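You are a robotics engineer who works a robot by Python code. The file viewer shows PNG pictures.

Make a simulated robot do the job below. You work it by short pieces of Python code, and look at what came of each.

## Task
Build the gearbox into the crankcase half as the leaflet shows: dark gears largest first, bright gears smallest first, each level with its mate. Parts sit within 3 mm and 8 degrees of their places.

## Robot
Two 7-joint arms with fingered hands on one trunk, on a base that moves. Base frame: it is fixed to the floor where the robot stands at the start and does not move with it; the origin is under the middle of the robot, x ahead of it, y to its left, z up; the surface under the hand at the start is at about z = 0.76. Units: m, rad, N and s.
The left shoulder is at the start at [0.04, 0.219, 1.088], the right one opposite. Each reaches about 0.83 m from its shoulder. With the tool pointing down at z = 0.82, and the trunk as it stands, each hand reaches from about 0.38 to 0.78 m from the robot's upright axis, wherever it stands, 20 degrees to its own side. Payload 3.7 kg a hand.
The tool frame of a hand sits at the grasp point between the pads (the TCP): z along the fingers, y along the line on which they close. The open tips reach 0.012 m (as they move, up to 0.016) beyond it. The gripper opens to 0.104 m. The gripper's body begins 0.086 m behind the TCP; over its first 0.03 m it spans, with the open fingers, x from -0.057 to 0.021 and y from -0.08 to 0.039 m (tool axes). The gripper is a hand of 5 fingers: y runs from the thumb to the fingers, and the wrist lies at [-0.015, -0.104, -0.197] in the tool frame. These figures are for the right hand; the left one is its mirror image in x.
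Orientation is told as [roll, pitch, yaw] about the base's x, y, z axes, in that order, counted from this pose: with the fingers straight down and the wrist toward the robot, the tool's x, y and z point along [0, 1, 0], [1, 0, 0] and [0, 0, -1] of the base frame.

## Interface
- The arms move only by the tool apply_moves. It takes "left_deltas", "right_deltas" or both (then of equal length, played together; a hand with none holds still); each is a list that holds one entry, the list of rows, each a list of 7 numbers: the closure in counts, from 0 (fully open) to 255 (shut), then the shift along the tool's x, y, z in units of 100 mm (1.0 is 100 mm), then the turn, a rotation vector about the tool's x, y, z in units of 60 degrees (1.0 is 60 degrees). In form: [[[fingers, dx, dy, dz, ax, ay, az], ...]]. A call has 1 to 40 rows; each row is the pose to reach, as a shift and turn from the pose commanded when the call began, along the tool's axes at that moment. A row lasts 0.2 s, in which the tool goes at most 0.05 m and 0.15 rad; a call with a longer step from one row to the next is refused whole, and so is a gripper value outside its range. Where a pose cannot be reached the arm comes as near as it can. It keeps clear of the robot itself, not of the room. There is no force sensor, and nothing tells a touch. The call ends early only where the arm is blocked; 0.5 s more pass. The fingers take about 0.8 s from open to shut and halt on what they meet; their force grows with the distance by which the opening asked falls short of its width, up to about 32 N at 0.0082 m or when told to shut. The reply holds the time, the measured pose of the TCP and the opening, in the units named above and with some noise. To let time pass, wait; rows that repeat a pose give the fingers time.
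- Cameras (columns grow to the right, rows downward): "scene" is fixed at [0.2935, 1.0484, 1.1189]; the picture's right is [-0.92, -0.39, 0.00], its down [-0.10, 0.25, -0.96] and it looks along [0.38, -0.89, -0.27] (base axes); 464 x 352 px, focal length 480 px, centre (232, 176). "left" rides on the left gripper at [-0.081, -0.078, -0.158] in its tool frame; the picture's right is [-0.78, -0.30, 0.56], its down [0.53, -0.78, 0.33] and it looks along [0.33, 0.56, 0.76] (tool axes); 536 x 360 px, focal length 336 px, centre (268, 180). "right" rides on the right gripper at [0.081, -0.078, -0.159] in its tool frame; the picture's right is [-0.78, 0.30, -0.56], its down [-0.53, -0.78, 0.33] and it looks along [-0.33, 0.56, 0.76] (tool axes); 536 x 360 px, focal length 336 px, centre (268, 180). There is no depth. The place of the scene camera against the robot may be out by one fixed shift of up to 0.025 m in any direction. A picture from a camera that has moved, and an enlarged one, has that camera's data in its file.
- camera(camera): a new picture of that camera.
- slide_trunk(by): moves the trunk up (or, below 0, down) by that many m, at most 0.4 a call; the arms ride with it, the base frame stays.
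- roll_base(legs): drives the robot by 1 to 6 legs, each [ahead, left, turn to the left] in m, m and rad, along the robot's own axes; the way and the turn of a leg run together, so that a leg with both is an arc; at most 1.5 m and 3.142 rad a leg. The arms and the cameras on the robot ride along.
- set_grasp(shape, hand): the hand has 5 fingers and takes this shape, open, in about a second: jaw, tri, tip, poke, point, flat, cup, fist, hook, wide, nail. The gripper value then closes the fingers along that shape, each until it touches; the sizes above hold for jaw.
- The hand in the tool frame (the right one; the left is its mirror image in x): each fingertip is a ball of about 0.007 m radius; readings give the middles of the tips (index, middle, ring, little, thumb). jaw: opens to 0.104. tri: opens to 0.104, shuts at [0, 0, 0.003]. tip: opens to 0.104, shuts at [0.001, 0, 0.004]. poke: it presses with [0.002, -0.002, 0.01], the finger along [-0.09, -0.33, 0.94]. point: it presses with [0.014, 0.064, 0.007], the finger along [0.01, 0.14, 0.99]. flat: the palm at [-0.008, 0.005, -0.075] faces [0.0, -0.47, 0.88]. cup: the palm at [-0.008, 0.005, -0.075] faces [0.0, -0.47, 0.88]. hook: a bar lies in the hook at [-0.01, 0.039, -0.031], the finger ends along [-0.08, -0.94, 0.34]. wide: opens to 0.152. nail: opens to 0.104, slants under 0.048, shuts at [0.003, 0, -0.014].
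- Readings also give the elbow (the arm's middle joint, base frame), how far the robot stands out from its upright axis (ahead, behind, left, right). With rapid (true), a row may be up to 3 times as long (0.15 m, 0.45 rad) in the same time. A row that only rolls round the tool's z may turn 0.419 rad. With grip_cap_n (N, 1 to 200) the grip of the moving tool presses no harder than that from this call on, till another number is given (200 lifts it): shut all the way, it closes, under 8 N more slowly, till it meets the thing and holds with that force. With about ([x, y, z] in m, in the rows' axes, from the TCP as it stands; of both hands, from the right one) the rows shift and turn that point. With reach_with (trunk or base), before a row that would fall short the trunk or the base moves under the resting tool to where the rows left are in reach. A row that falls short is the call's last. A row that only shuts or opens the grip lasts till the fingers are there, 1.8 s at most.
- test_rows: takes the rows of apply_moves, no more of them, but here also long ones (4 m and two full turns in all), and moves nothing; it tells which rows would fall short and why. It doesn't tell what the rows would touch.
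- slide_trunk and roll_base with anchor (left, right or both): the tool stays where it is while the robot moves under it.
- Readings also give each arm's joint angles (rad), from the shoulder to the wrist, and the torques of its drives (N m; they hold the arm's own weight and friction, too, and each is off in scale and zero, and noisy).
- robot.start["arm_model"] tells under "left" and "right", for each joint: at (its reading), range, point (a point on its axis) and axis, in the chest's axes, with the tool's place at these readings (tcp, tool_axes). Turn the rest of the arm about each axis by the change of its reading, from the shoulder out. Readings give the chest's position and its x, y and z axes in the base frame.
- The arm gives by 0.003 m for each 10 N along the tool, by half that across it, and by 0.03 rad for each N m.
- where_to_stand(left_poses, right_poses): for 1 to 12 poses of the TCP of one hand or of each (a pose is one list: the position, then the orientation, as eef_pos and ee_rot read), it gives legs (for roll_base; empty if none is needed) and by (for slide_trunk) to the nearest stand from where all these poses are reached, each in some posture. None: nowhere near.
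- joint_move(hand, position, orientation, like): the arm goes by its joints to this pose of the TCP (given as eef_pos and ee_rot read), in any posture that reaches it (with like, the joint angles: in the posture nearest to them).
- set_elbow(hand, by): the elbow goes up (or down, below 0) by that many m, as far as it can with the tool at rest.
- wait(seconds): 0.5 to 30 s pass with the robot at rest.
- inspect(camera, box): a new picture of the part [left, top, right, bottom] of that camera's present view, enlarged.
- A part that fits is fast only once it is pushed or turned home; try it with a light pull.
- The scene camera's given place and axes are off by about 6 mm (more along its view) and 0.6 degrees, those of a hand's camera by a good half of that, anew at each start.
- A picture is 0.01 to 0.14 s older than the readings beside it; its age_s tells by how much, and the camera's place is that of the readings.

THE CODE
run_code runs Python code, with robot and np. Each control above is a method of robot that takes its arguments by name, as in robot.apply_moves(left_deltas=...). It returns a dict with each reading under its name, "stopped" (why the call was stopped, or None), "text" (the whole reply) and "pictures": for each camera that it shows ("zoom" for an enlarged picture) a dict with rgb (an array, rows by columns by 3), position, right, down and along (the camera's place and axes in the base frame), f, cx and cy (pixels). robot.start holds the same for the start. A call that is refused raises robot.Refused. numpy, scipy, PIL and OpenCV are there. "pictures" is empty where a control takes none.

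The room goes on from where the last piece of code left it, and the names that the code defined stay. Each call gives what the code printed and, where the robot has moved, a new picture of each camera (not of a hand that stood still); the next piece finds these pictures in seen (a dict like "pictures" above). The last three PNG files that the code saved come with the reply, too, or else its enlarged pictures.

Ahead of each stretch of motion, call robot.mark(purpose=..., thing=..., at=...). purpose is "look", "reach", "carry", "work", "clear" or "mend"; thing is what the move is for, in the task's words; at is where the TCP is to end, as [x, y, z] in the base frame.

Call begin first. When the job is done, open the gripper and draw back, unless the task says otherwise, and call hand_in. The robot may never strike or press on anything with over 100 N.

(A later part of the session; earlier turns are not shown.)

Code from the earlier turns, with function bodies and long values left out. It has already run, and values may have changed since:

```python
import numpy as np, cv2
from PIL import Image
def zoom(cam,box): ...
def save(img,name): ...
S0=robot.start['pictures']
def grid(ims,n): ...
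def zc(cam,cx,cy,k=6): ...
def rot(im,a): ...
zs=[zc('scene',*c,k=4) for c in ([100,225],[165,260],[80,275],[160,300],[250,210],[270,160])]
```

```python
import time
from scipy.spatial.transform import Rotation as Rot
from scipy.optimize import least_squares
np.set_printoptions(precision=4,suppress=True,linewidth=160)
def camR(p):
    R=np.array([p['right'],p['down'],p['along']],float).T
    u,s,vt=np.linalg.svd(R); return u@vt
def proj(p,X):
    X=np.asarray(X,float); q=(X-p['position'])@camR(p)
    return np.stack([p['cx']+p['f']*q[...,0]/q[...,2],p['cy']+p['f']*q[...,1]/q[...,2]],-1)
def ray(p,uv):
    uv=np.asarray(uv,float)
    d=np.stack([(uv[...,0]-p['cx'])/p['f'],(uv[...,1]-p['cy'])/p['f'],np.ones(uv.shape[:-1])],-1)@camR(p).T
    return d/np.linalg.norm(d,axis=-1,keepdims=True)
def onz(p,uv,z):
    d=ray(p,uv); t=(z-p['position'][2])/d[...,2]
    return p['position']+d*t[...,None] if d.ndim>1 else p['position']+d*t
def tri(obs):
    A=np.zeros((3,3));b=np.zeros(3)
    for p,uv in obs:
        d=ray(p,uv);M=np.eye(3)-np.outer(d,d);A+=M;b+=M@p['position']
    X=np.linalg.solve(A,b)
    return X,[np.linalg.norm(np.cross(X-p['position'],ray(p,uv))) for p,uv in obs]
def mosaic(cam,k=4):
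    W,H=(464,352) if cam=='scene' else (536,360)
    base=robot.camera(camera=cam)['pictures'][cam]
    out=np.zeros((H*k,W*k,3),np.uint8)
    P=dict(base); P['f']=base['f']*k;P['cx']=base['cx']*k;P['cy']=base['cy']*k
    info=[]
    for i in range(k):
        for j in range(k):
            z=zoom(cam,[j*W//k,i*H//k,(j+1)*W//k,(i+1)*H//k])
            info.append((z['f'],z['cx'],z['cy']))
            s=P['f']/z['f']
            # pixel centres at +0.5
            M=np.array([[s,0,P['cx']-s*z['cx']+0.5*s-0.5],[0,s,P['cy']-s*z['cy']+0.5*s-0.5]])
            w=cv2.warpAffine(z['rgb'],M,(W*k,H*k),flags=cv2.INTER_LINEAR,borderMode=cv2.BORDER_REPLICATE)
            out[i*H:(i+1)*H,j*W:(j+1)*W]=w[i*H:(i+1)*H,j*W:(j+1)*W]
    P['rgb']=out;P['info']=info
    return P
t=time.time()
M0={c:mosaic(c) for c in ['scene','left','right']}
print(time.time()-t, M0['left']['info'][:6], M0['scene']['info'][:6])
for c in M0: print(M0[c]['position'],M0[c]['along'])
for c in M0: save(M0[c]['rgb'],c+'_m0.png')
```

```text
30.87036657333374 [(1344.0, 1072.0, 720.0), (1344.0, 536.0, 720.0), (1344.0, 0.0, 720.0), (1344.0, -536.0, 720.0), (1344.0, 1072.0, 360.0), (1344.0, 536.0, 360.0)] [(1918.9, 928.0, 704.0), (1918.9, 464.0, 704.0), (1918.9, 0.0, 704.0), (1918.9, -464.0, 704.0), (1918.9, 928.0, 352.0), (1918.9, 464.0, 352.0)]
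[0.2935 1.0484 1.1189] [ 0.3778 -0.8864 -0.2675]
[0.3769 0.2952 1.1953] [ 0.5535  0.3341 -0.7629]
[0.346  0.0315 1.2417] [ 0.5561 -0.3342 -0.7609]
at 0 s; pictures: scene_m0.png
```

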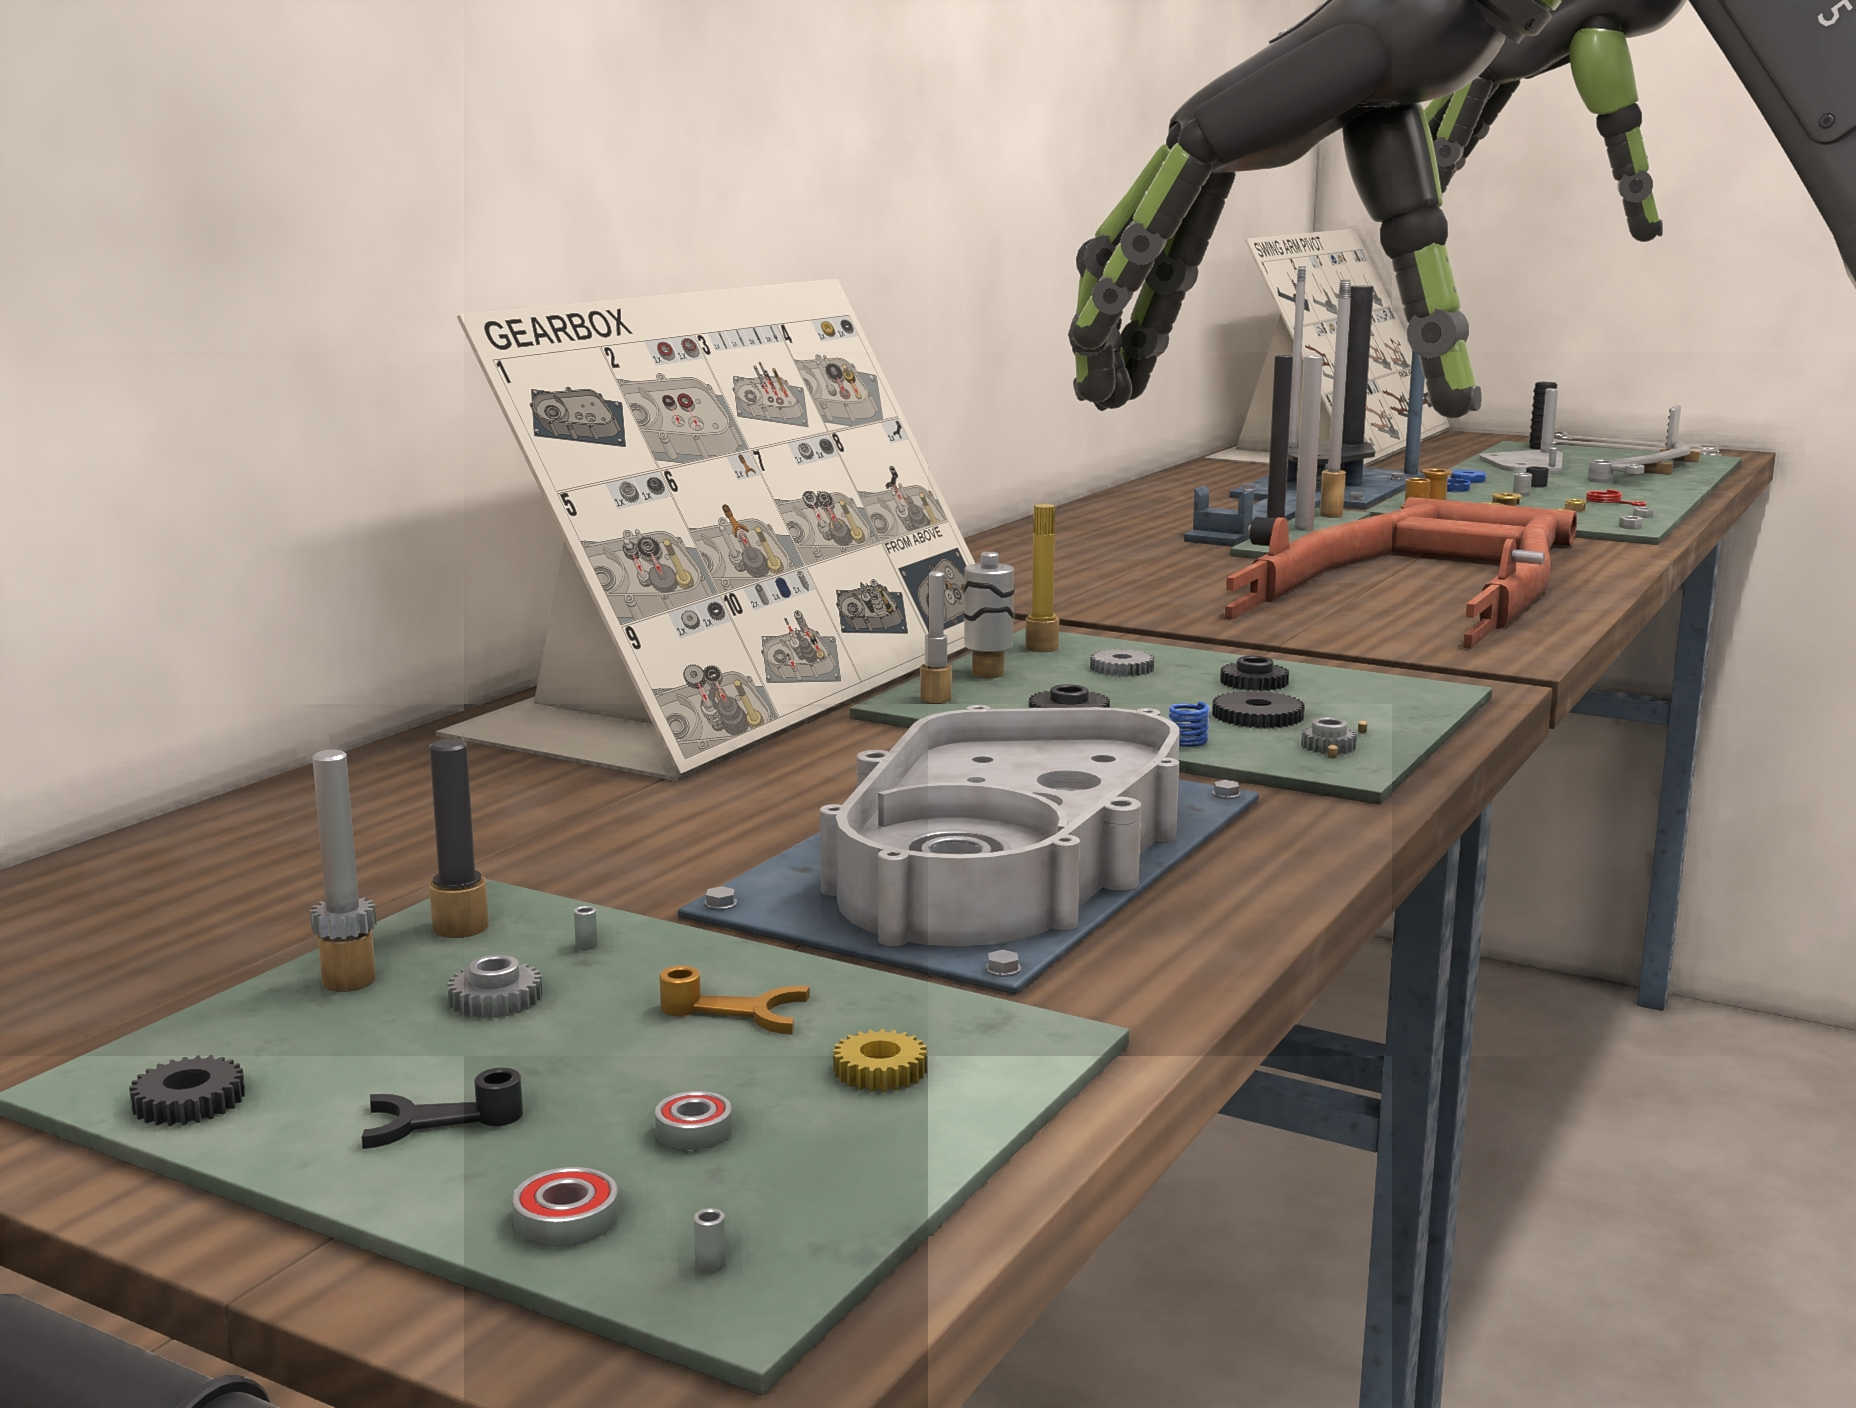

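View /workdir/runs/start0/left_m0.png

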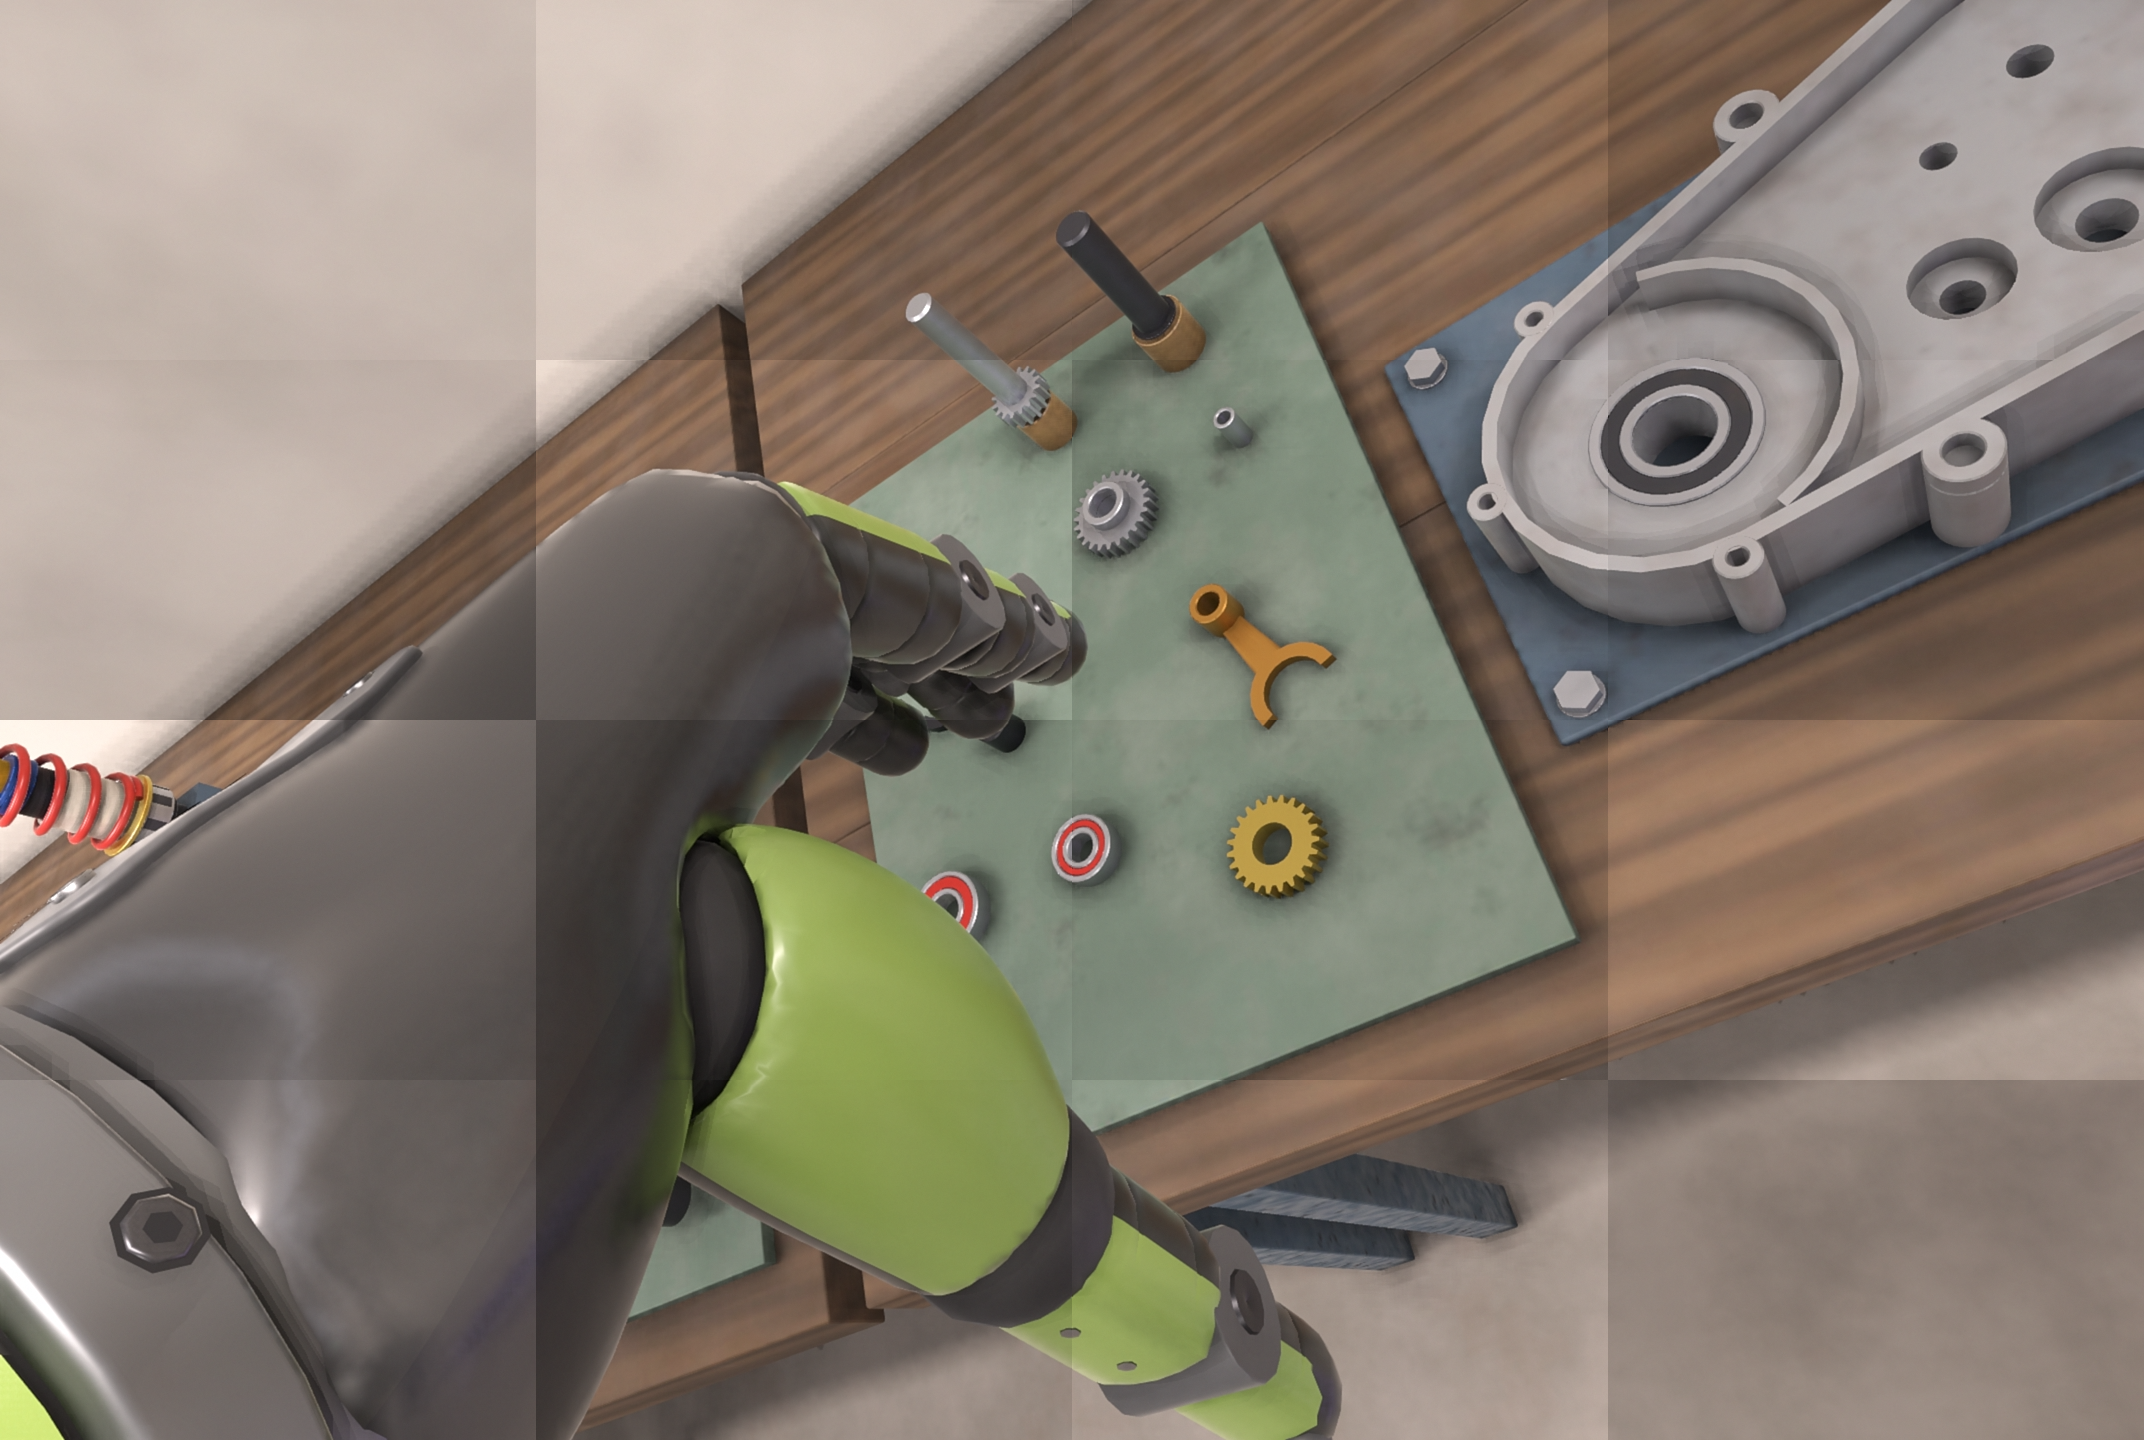

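View /workdir/runs/start0/right_m0.png

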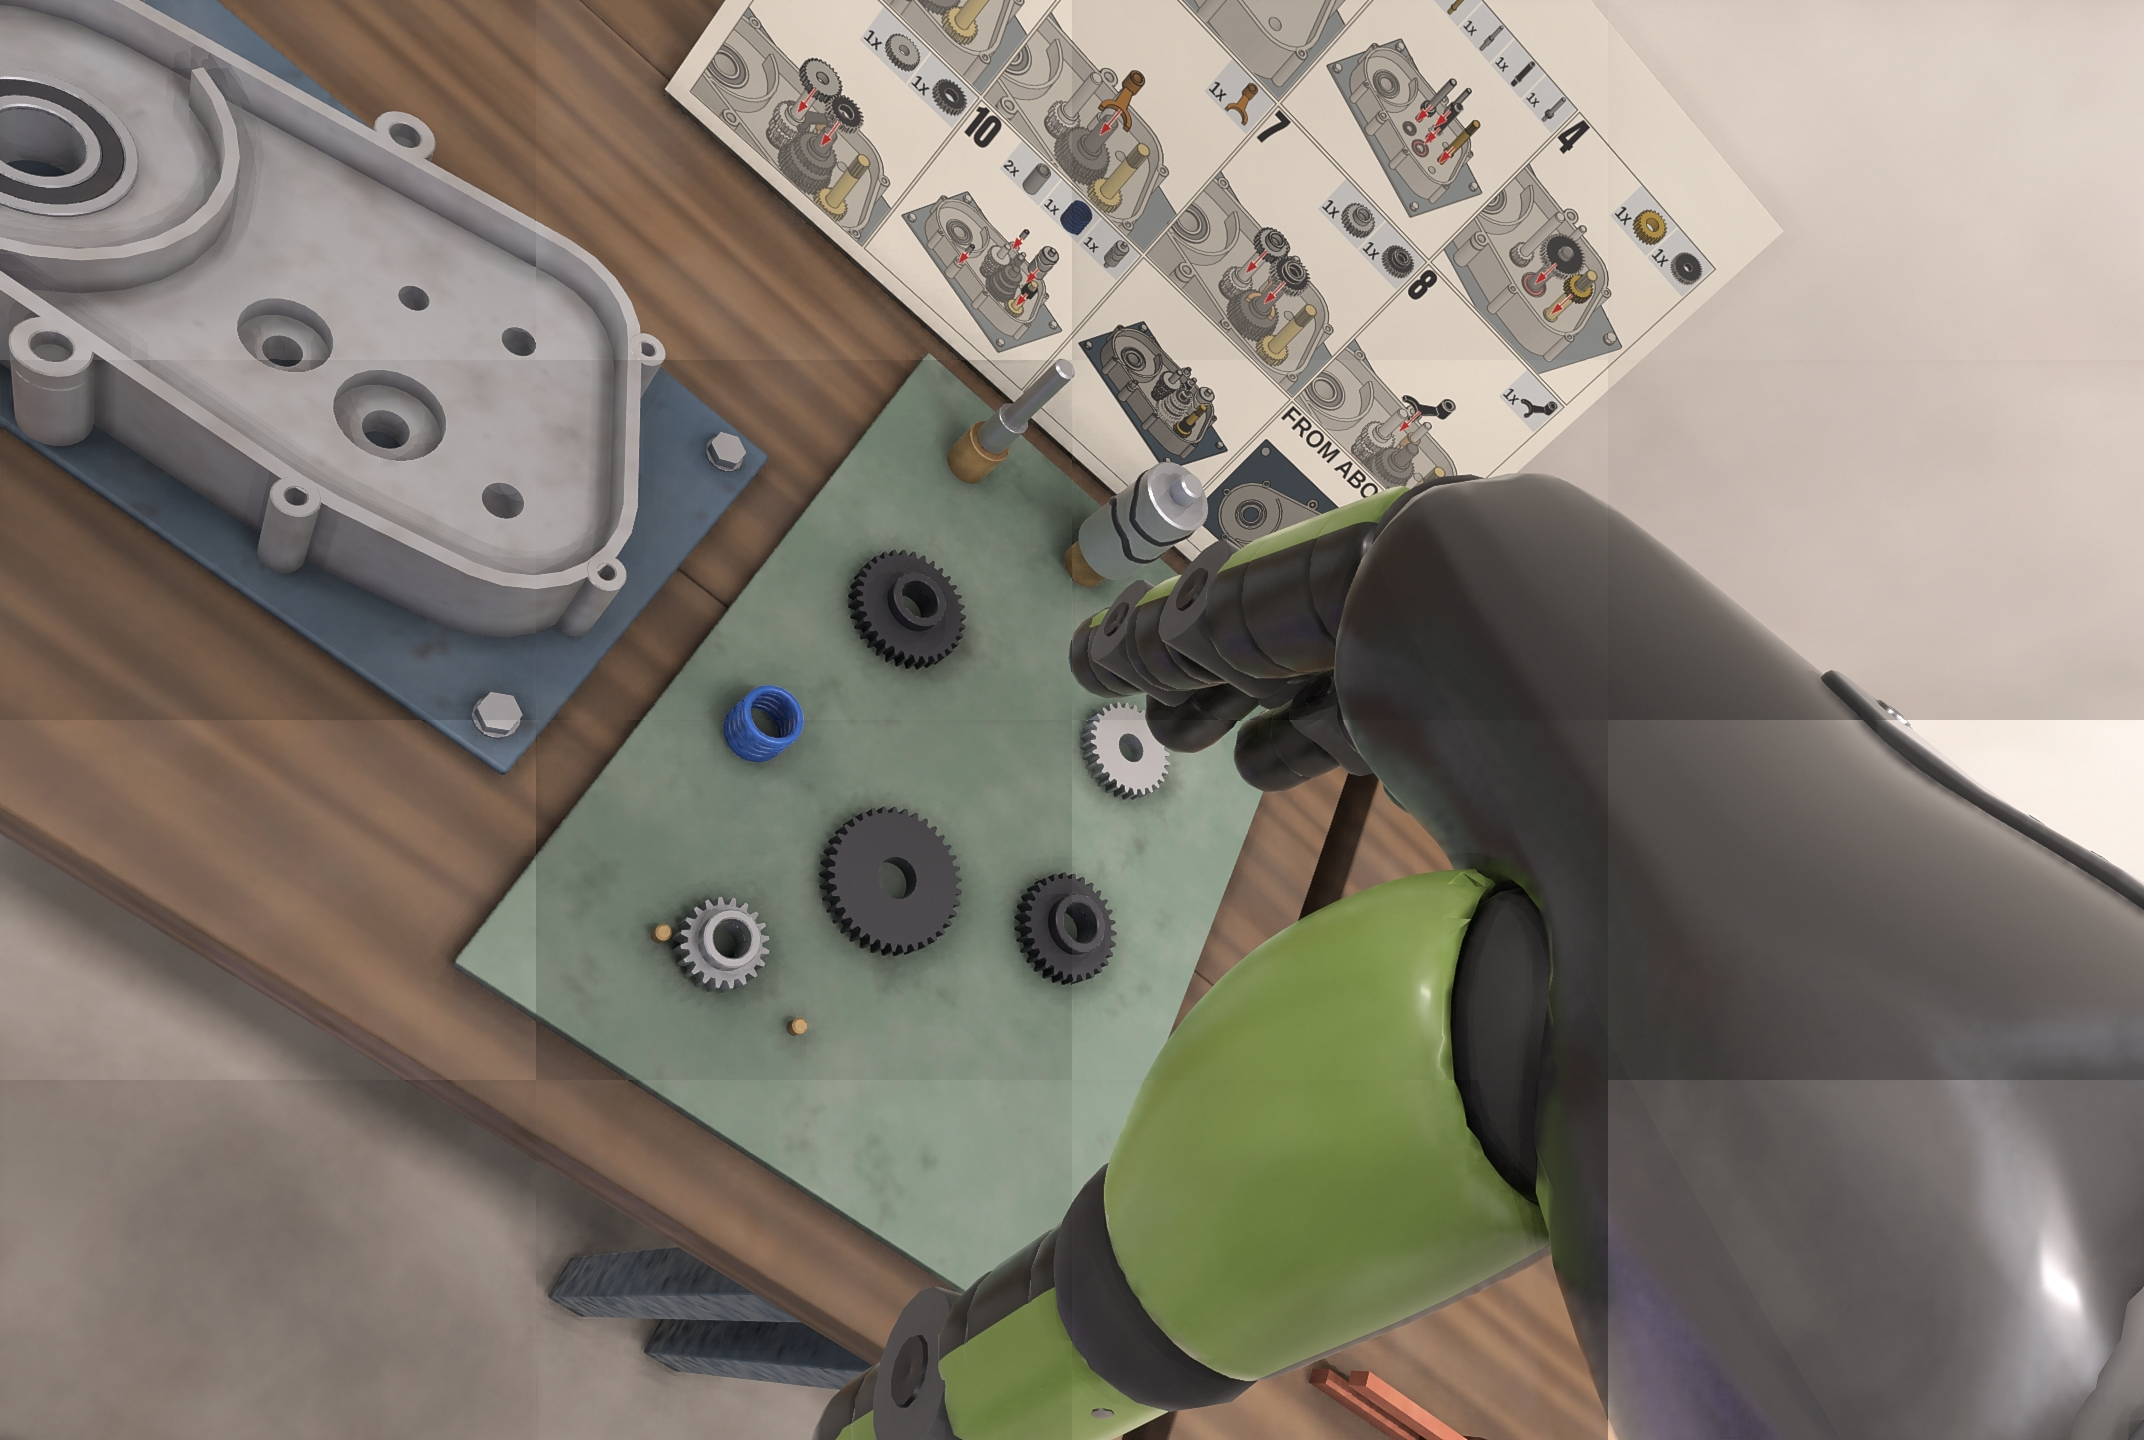

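```python
obs0={
'seatS':dict(left=(1962,278),right=(285,334)),
'seatB':dict(right=(389,415),scene=(1069,780)),
'rodH':dict(left=(1938,156),right=(413,298),scene=(976,780)),
'drumH':dict(left=(2030,61),right=(518,341),scene=(982,759)),
'kickH':dict(right=(503,500),scene=(1103,758)),
'dowF':dict(left=(1746,115),right=(404,135),scene=(873,755)),
'dowN':dict(left=(1965,450),right=(50,346),scene=(1122,803)),
'b1':dict(left=(1535,320),scene=(832,808)),
'b2':dict(left=(1487,500),scene=(893,854)),
'b3':dict(left=(1737,556),scene=(1066,840)),
'b4':dict(right=(295,496),scene=(1167,761)),
'b5':dict(right=(607,573),scene=(1150,712)),
'b6':dict(right=(647,349),scene=(979,708)),
'boltFL':dict(left=(1425,366),scene=(720,893)),
'boltNL':dict(left=(1578,692),scene=(1003,958)),
'boltNR':dict(right=(497,713),scene=(1227,785)),
'matL_NR':dict(left=(1577,937),scene=(1129,1030)),
'matR_NL':dict(right=(456,961),scene=(1382,792)),
'matR_FL':dict(right=(928,353),scene=(851,711)),
'inShaft':dict(left=(919,307),scene=(330,755)),
'outShaft':dict(left=(1073,229),scene=(449,745)),
'dowel1':dict(left=(1224,417),scene=(585,911)),
'B3':dict(left=(1105,503),scene=(494,963)),
'forkO':dict(left=(1208,602),scene=(679,973)),
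'brgS':dict(left=(1081,848),scene=(693,1108)),
'gearY':dict(left=(1273,843),scene=(880,1049)),
'rod':dict(right=(1065,370),scene=(937,574)),
'drum':dict(right=(1188,487),scene=(990,555)),
'D2':dict(right=(918,601),scene=(1069,689)),
'D1':dict(right=(896,877),scene=(1259,702)),
'D3':dict(right=(1078,922),scene=(1255,660)),
'B4':dict(right=(1131,747),scene=(1122,657)),
'B2':dict(right=(730,937),scene=(1330,722)),
'spring':dict(right=(774,712),scene=(1189,707)),
'peg1':dict(right=(663,932),scene=(1333,748)),
'peg2':dict(right=(799,1026),scene=(1363,723)),
}
def corr(p,d):
    # d: translation (camera axes) and rotation vector (camera axes)
    R=camR(p); q=dict(p); q['position']=np.array(p['position'])+R@d[:3]
    R2=R@Rot.from_rotvec(d[3:]).as_matrix(); q['right'],q['down'],q['along']=R2.T; return q
names=list(obs0); X0=np.array([tri([(M0[c],uv) for c,uv in obs0[n].items()])[0] for n in names])
cams=['left','right','scene']
def res(v):
    D=v[:18].reshape(3,6); X=v[18:].reshape(-1,3); P={c:corr(M0[c],D[i]) for i,c in enumerate(cams)}
    r=[]
    for n,x in zip(names,X):
        for c,uv in obs0[n].items(): r+=list((proj(P[c],x)-np.array(uv)-0.5)/1.0)
    for i in range(2): r+=list(D[i,:3]/0.002)+list(D[i,3:]/0.004)
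    r+=list(D[2,:3]/0.015)+list(D[2,3:]/0.007)
    I=names.index
    for grp in (['seatS','seatB','rodH','drumH','kickH'],['dowF','dowN','b1','b2','b3','b4','b5','b6'],['boltFL','boltNL','boltNR'],['matL_NR','matR_NL','matR_FL']):
        z=np.array([X[I(g),2] for g in grp]); r+=list((z-z.mean())/0.0002)
    return np.array(r)
s=least_squares(res,np.r_[np.zeros(18),X0.ravel()],x_scale=1e-3)
print(s.cost, s.x[:18].reshape(3,6))
D0=dict(zip(cams,s.x[:18].reshape(3,6))); XP=dict(zip(names,s.x[18:].reshape(-1,3)))
P0={c:corr(M0[c],D0[c]) for c in cams}
for n in names: print(n,XP[n],[np.round(proj(P0[c],XP[n])-np.array(uv)-.5,1) for c,uv in obs0[n].items()])
print(P0['scene']['position'])
```

```text
29.400656431472314 [[-0.0018  0.0021 -0.0044  0.0029 -0.0026 -0.0026]
 [-0.0002 -0.001   0.0048 -0.0051 -0.0022  0.004 ]
 [-0.0054  0.0101  0.0091 -0.0021 -0.0017 -0.001 ]]
seatS [0.6214 0.1535 0.7896] [array([-0.2,  0.1]), array([0.1, 0.3])]
seatB [0.6169 0.1139 0.7896] [array([ 0.1, -0.2]), array([0.4, 0.2])]
rodH [0.6632 0.1331 0.7896] [array([0.4, 0. ]), array([-0.1, -0.5]), array([-0.2, -0.2])]
drumH [0.6735 0.098  0.7896] [array([ 0.1, -0.4]), array([-0.3, -0.2]), array([0.1, 0.6])]
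kickH [0.6126 0.0689 0.7896] [array([ 0.1, -0.1]), array([0.1, 0.2])]
dowF [0.7077 0.1663 0.8073] [array([-0.6,  0. ]), array([ 0.6, -0.3]), array([1.3, 0.3])]
dowN [0.5639 0.1897 0.8073] [array([0.2, 0.2]), array([ 0.1, -0.3]), array([-0.1, -0.2])]
b1 [0.6891 0.254  0.8074] [array([-0.9, -0.9]), array([1.4, 1.1])]
b2 [0.6375 0.2994 0.8073] [array([0.4, 0.6]), array([-0.8, -0.7])]
b3 [0.5721 0.2509 0.8074] [array([0.6, 0.8]), array([-1.4, -0.7])]
b4 [0.5631 0.1154 0.8074] [array([-0.1,  0.3]), array([-0.4,  0.1])]
b5 [0.5996 0.0266 0.8073] [array([-0.4,  0.7]), array([-1.1, -1. ])]
b6 [0.6913 0.0595 0.8074] [array([-0.2,  0.5]), array([-0.7,  0. ])]
boltFL [0.7318 0.2909 0.7702] [array([-0.5, -0.6]), array([0.7, 0.8])]
boltNL [0.5791 0.3099 0.7702] [array([-0.3, -0.3]), array([0.6, 0.2])]
boltNR [0.5507 0.0306 0.7702] [array([ 0.3, -0.7]), array([1.1, 0.5])]
matL_NR [0.5087 0.3504 0.7666] [array([0. , 0.2]), array([-0.2, -0.4])]
matR_NL [ 0.4703 -0.002   0.7666] [array([0.1, 0. ]), array([-0. ,  0.5])]
matR_FL [ 0.82   -0.0384  0.7666] [array([-0.7,  1.2]), array([-1.4, -1.4])]
inShaft [0.8315 0.4395 0.87  ] [array([0.1, 0.1]), array([-0.1, -0.1])]
outShaft [0.8237 0.3708 0.8562] [array([0.2, 0.2]), array([-0.2, -0.2])]
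dowel1 [0.7592 0.366  0.785 ] [array([0.6, 0.6]), array([-0.6, -0.6])]
B3 [0.763  0.4287 0.7833] [array([-0.7, -0.7]), array([0.7, 0.7])]
forkO [0.687  0.4064 0.7834] [array([0.2, 0.2]), array([-0.3, -0.2])]
brgS [0.6279 0.4975 0.777 ] [array([-0.2, -0.2]), array([0.2, 0.2])]
gearY [0.5865 0.4252 0.7763] [array([0.2, 0.2]), array([-0.2, -0.1])]
rod [ 0.7759 -0.079   0.8526] [array([-0.2,  0.3]), array([-0.4, -0.4])]
drum [ 0.7671 -0.1517  0.8521] [array([ 0.1, -0.2]), array([0.3, 0.3])]
D2 [ 0.6845 -0.0832  0.7832] [array([ 0.5, -0.9]), array([1.3, 1. ])]
D1 [ 0.5716 -0.1255  0.7769] [array([-0.1,  0.1]), array([-0.2, -0.1])]
D3 [ 0.5936 -0.2044  0.7836] [array([ 0.1, -0.2]), array([0.4, 0.2])]
B4 [ 0.6887 -0.2049  0.7765] [array([-0.2,  0.4]), array([-0.6, -0.4])]
B2 [ 0.5158 -0.0756  0.7831] [array([ 0.1, -0.1]), array([0.2, 0.1])]
spring [ 0.5975 -0.0505  0.7903] [array([-0.2,  0.5]), array([-0.8, -0.5])]
peg1 [ 0.5094 -0.0558  0.773 ] [array([ 0.1, -0.1]), array([0.2, 0.1])]
peg2 [ 0.5028 -0.1153  0.7733] [array([ 0.1, -0.3]), array([0.5, 0.2])]
[0.3009 1.0449 1.1067]
at 0 s; pictures: none, as the robot has not moved
```

```python
from scipy.ndimage import map_coordinates, gaussian_filter
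def basis(n):
    n=np.array(n,float);n/=np.linalg.norm(n); a=np.array([1.,0,0]) if abs(n[0])<.9 else np.array([0,1.,0])
    e1=a-n*(a@n);e1/=np.linalg.norm(e1); return e1,np.cross(n,e1),n
def circ(C,r,n=(0,0,1),N=120,th=None):
    e1,e2,_=basis(n); th=np.linspace(0,2*np.pi,N,endpoint=False) if th is None else th
    return np.array(C)+r*(np.cos(th)[:,None]*e1+np.sin(th)[:,None]*e2)
def smooth(P):
    if '_s' not in P: P['_s']=gaussian_filter(P['rgb'].astype(np.float32),(0.7,0.7,0))
    return P['_s']
def edges(P,C,r,w=4,n=(0,0,1),N=120,pol=0,arc=None,thr=3,sig=None):
    th=np.linspace(0,2*np.pi,N,endpoint=False) if arc is None else np.radians(np.linspace(arc[0],arc[1],N))
    a=proj(P,circ(C,r,n,th=th)); t=proj(P,circ(C,r,n,th=th+1e-3))-a
    nn=np.stack([t[:,1],-t[:,0]],1); nn/=np.linalg.norm(nn,axis=1,keepdims=True)
    c=proj(P,C); nn*=np.sign(((a-c)*nn).sum(1))[:,None]
    ss=np.arange(-w-1,w+1.01,0.25); pts=a[:,None]+ss[None,:,None]*nn[:,None]
    im=smooth(P); H,W=im.shape[:2]
    pr=np.stack([map_coordinates(im[...,k],[pts[...,1]-.5,pts[...,0]-.5],order=1,mode='nearest') for k in range(3)],-1)
    g=(pr[:,4:]-pr[:,:-4]); s2=ss[2:-2]
    m=np.sqrt((g**2).mean(-1)) if pol==0 else np.maximum(pol*g.mean(-1),0)
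    mw=m*np.exp(-0.5*(s2/(sig or 1.2*w))**2)
    out=[]
    for i in range(len(a)):
        j=mw[i].argmax()
        while 0<j<len(s2)-1 and m[i,j+1]>m[i,j]: j+=1
        while 0<j<len(s2)-1 and m[i,j-1]>m[i,j]: j-=1
        if j<2 or j>len(s2)-3 or m[i,j]<thr: continue
        if not(2<a[i,0]<W-2 and 2<a[i,1]<H-2): continue
        y=m[i,j-2:j+3]; co=np.polyfit(np.arange(-2,3),y,2); d=np.clip(-co[1]/(2*co[0]),-1,1) if co[0]<0 else 0
        out.append(a[i]+(s2[j]+d*.25)*nn[i])
    return np.array(out).reshape(-1,2)
def cres(P,pts,C,r,n=(0,0,1)):
    # signed pixel distance of image points from a projected circle
    e1,e2,n=basis(n); C=np.array(C)
    def rad(uv):
        d=ray(P,uv); t=((C-P['position'])@n)/(d@n); X=P['position']+d*t[:,None]-C
        return np.hypot(X@e1,X@e2)
    r0=rad(pts); gx=(rad(pts+[.2,0])-rad(pts-[.2,0]))/.4; gy=(rad(pts+[0,.2])-rad(pts-[0,.2]))/.4
    return (r0-r)/np.maximum(np.hypot(gx,gy),1e-9)
def fitc(views,C,r,free='xyzr',ws=(8,4,2.5),n=(0,0,1),pol=0,arc=None,thr=3):
    v=np.r_[C,r].astype(float); idx=['xyzr'.index(c) for c in free]
    arcs=arc if isinstance(arc,list) else [arc]*len(views)
    for w in ws:
        E=[edges(P,v[:3],v[3],w,n,pol=pol,arc=a,thr=thr) for P,a in zip(views,arcs)]
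        def f(x):
            u=v.copy();u[idx]=x
            return np.concatenate([cres(P,e,u[:3],u[3],n) for P,e in zip(views,E) if len(e)])
        s=least_squares(f,v[idx],loss='cauchy',f_scale=max(w/6,0.35),x_scale=1e-4); v[idx]=s.x
    rr=f(v[idx])
    E=[e[np.abs(cres(P,e,v[:3],v[3],n))<1.0] if len(e) else e for P,e in zip(views,E)]
    return dict(C=v[:3],r=v[3],E=E,med=np.median(np.abs(rr)),inl=[len(e) for e in E],n=n)
def crop(P,X,half,out=400,circles=(),pts=(),lines=()):
    c=proj(P,X); d=np.linalg.norm(np.array(X)-P['position']); h=half*P['f']/d; s=out/(2*h)
    M=np.array([[s,0,out/2-s*c[0]+.5*s-.5],[0,s,out/2-s*c[1]+.5*s-.5]])
    im=cv2.warpAffine(P['rgb'],M,(out,out),flags=cv2.INTER_CUBIC).copy()
    T=lambda uv:np.round(((uv-c)*s+out/2-.5)*16).astype(np.int32)
    cols=[(0,255,0),(255,0,255),(0,255,255),(255,255,0),(255,60,60),(80,120,255)]
    for i,cc in enumerate(circles):
        for q in T(proj(P,circ(cc[0],cc[1],cc[2] if len(cc)>2 else (0,0,1),N=48))): cv2.circle(im,tuple(int(x) for x in q),14,cols[i%6],-1,cv2.LINE_AA,4)
    for p in pts:
        q=T(proj(P,p))//16; cv2.drawMarker(im,(int(q[0]),int(q[1])),(255,0,0),cv2.MARKER_CROSS,9,1)
    for a,b in lines:
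        cv2.line(im,tuple(int(x) for x in T(proj(P,a))),tuple(int(x) for x in T(proj(P,b))),(255,255,0),1,cv2.LINE_AA,4)
    return im
L,Rr,Sc=P0['left'],P0['right'],P0['scene']
todo={'seatS':([L,Rr],0.0145),'seatB':([L,Rr,Sc],0.0165),'rodH':([L,Rr,Sc],0.005),'drumH':([L,Rr,Sc],0.006),'kickH':([Rr,Sc],0.0065),'dowF':([L,Rr],0.005),'dowN':([L,Rr],0.005),
'brgS':([L,Sc],0.006),'gearY':([L,Sc],0.0075),'D1':([Rr,Sc],0.0075),'D2':([Rr,Sc],0.0075),'D3':([Rr,Sc],0.0075),'B4':([Rr,Sc],0.006),'B2':([Rr,Sc],0.006),'B3':([L,Sc],0.006),'forkO':([L,Sc],0.005)}
F={};ims=[]
for k,(vs,r) in todo.items():
    F[k]=f=fitc(vs,XP[k],r); print(k,f['C'],'dia %.2f'%(2000*f['r']),'%.2f'%f['med'],f['inl'])
    ims.append(crop(vs[0],f['C'],max(0.012,f['r']*1.6),300,[(f['C'],f['r'])]))
save(grid(ims,4),'a.png')
```

```text
seatS [0.6219 0.1535 0.7891] dia 27.93 0.29 [120, 119]
seatB [0.6173 0.1137 0.7895] dia 34.95 0.25 [41, 120, 120]
rodH [0.6633 0.1331 0.7897] dia 9.94 0.26 [120, 119, 120]
drumH [0.6736 0.0981 0.7897] dia 11.92 0.27 [120, 83, 116]
kickH [0.6125 0.069  0.7897] dia 13.93 0.14 [120, 117]
dowF [0.7078 0.1662 0.8071] dia 10.10 0.16 [120, 119]
dowN [0.5645 0.1897 0.8065] dia 10.21 0.37 [69, 118]
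brgS [0.6282 0.4978 0.777 ] dia 11.77 0.45 [107, 107]
gearY [0.5867 0.4257 0.7765] dia 15.74 0.24 [120, 114]
D1 [ 0.5719 -0.1259  0.7766] dia 16.80 0.14 [92, 114]
D2 [ 0.6849 -0.0832  0.7838] dia 16.89 0.36 [107, 98]
D3 [ 0.5937 -0.2053  0.7839] dia 17.09 0.32 [116, 77]
B4 [ 0.6882 -0.2045  0.7772] dia 13.73 0.11 [120, 120]
B2 [ 0.5159 -0.0764  0.7828] dia 14.23 0.29 [119, 93]
B3 [0.7634 0.4295 0.7834] dia 13.91 0.32 [115, 108]
forkO [0.6867 0.4068 0.7833] dia 10.12 0.25 [120, 114]
at 0 s; pictures: a.png
```

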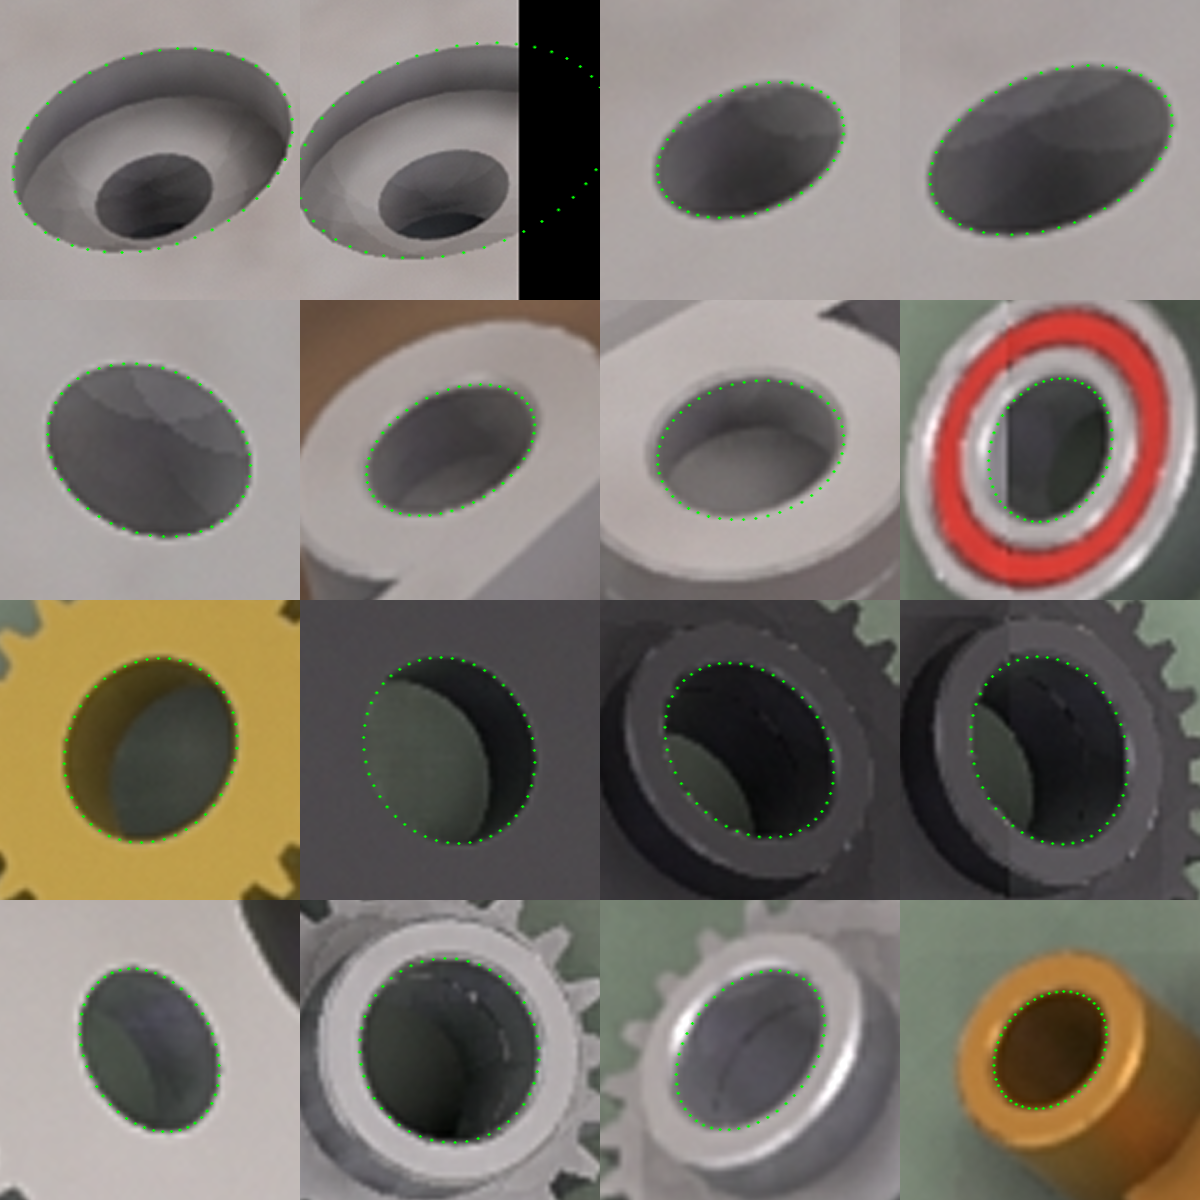

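```python
DC=dict(D0)
def look(cam,X,k=6,raw=None):
    base=raw if raw is not None else BASE[cam]
    uv=proj(corr(base,DC[cam]),X); z=zc(cam,uv[0],uv[1],k); P=corr(z,DC[cam]); P['raw']=z; P['cam']=cam; return P
BASE=dict(S0)
def sideview(P,C,hw,z0,z1,res=1e-4,grid_=True):
    # rectified view on the vertical plane through C that faces the camera
    d=np.array(C)-P['position']; d[2]=0; d/=np.linalg.norm(d); e=np.array([d[1],-d[0],0])
    u=np.arange(-hw,hw,res)+res/2; z=np.arange(z1,z0,-res)-res/2
    X=np.array([C[0],C[1],0])+u[None,:,None]*e+z[:,None,None]*np.array([0,0,1.])
    uv=(proj(P,X)-.5).astype(np.float32); im=cv2.remap(P['rgb'],uv[...,0],uv[...,1],cv2.INTER_CUBIC)
    if grid_:
        for zz in np.arange(np.ceil(z0*1000),z1*1000):
            y=int((z1-zz/1000)/res); l=14 if zz%5==0 else 6
            cv2.line(im,(0,y),(l,y),(255,255,0),1)
            cx=len(u)//2; cv2.line(im,(cx-(4 if zz%5==0 else 1),y),(cx+(4 if zz%5==0 else 1),y),(255,0,0),1)
            if zz%10==0: cv2.putText(im,'%d'%zz,(16,y+4),cv2.FONT_HERSHEY_SIMPLEX,.4,(255,255,0),1)
        for uu in np.arange(-int(hw*1000),hw*1000):
            x=int((uu/1000+hw)/res); cv2.line(im,(x,im.shape[0]-1),(x,im.shape[0]-(14 if uu%5==0 else 6)),(255,255,0),1)
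    return im
def sil(P,C,r,z0,z1,w=5,N=25,n=(0,0,1)):
    # silhouette edge points of a cylinder (axis through C along n, between heights z0 and z1)
    n=np.array(n,float);n/=np.linalg.norm(n); out=[]; im=smooth(P)
    for z in np.linspace(z0,z1,N):
        A=np.array(C)+n*(z-C[2])/n[2]; e=np.cross(A-P['position'],n); e/=np.linalg.norm(e)
        for sg in(-1,1):
            a=proj(P,A+sg*r*e); t=proj(P,A+sg*r*e+n*1e-3)-a; t/=np.linalg.norm(t); nn=np.array([t[1],-t[0]])
            ss=np.arange(-w-1,w+1.01,.25); p=a+ss[:,None]*nn
            if not(2<a[0]<im.shape[1]-2 and 2<a[1]<im.shape[0]-2): continue
            pr=np.stack([map_coordinates(im[...,k],[p[:,1]-.5,p[:,0]-.5],order=1,mode='nearest') for k in range(3)],-1)
            m=np.sqrt(((pr[4:]-pr[:-4])**2).mean(-1)); s2=ss[2:-2]; j=m.argmax()
            if j<2 or j>len(s2)-3 or m[j]<2.5: continue
            co=np.polyfit(np.arange(-2,3),m[j-2:j+3],2); d=np.clip(-co[1]/(2*co[0]),-1,1) if co[0]<0 else 0
            out.append(np.r_[a+(s2[j]+d*.25)*nn,sg])
    return np.array(out).reshape(-1,3)
def sres(P,pts,C,r,n=(0,0,1)):
    n=np.array(n,float);n/=np.linalg.norm(n); d=ray(P,pts[:,:2]); e=np.cross(d,n); e/=np.linalg.norm(e,axis=1,keepdims=True)
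    dist=-(e@(np.array(C)-P['position'])); return (dist*pts[:,2]-r)*P['f']/np.linalg.norm(np.array(C)-P['position'])
def width(P,C,r,z0,z1):
    C=np.array(C,float); d=C-P['position']; e=np.cross(d,[0,0,1]); e/=np.linalg.norm(e); x=np.array([0,r])
    for w in(9,4,2.5):
        pts=sil(P,C+x[0]*e,x[1],z0,z1,w)
        x=least_squares(lambda v:sres(P,pts,C+v[0]*e,v[1]),x,loss='cauchy',f_scale=w/6,x_scale=1e-4).x
    return round(x[0]*1000,2),round(x[1]*2000,2)
ZM=0.7666
XP['kick']=onz(Sc,(1042,647),ZM); XP['brgB']=onz(Sc,(565,1193),ZM+.011); XP['dowel2']=onz(Sc,(709,1216),0.785)
XP['D4']=onz(Sc,(187,1080),ZM+.010); XP['forkB']=onz(Sc,(498,1076),0.7833)
for k in['kick','brgB','dowel2','D4','forkB']: print(k,XP[k])
ims=[];ZS={}
for k in ['inShaft','outShaft','rod','drum','kick']:
    C=np.r_[XP[k][:2],0.82]; P=look('scene',C,5.5); ZS[k]=P; ims.append(sideview(P,C,.022,.76,.895,1.5e-4))
save(grid(ims,5),'a.png')
ims=[]
for k in ['brgS','brgB','dowel1','dowel2','forkO','forkB','spring','peg1']:
    C=np.r_[XP[k][:2],0.775]; P=look('scene',C); ZS[k]=P; ims.append(sideview(P,C,.02,.755,.80,1e-4))
save(grid(ims,4),'b.png')
```

```text
kick [ 0.7635 -0.248   0.7666]
brgB [0.6369 0.5673 0.7776]
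dowel2 [0.5792 0.572  0.785 ]
D4 [0.8144 0.552  0.7766]
forkB [0.7009 0.5142 0.7833]
at 0 s; pictures: a.png, b.png
```

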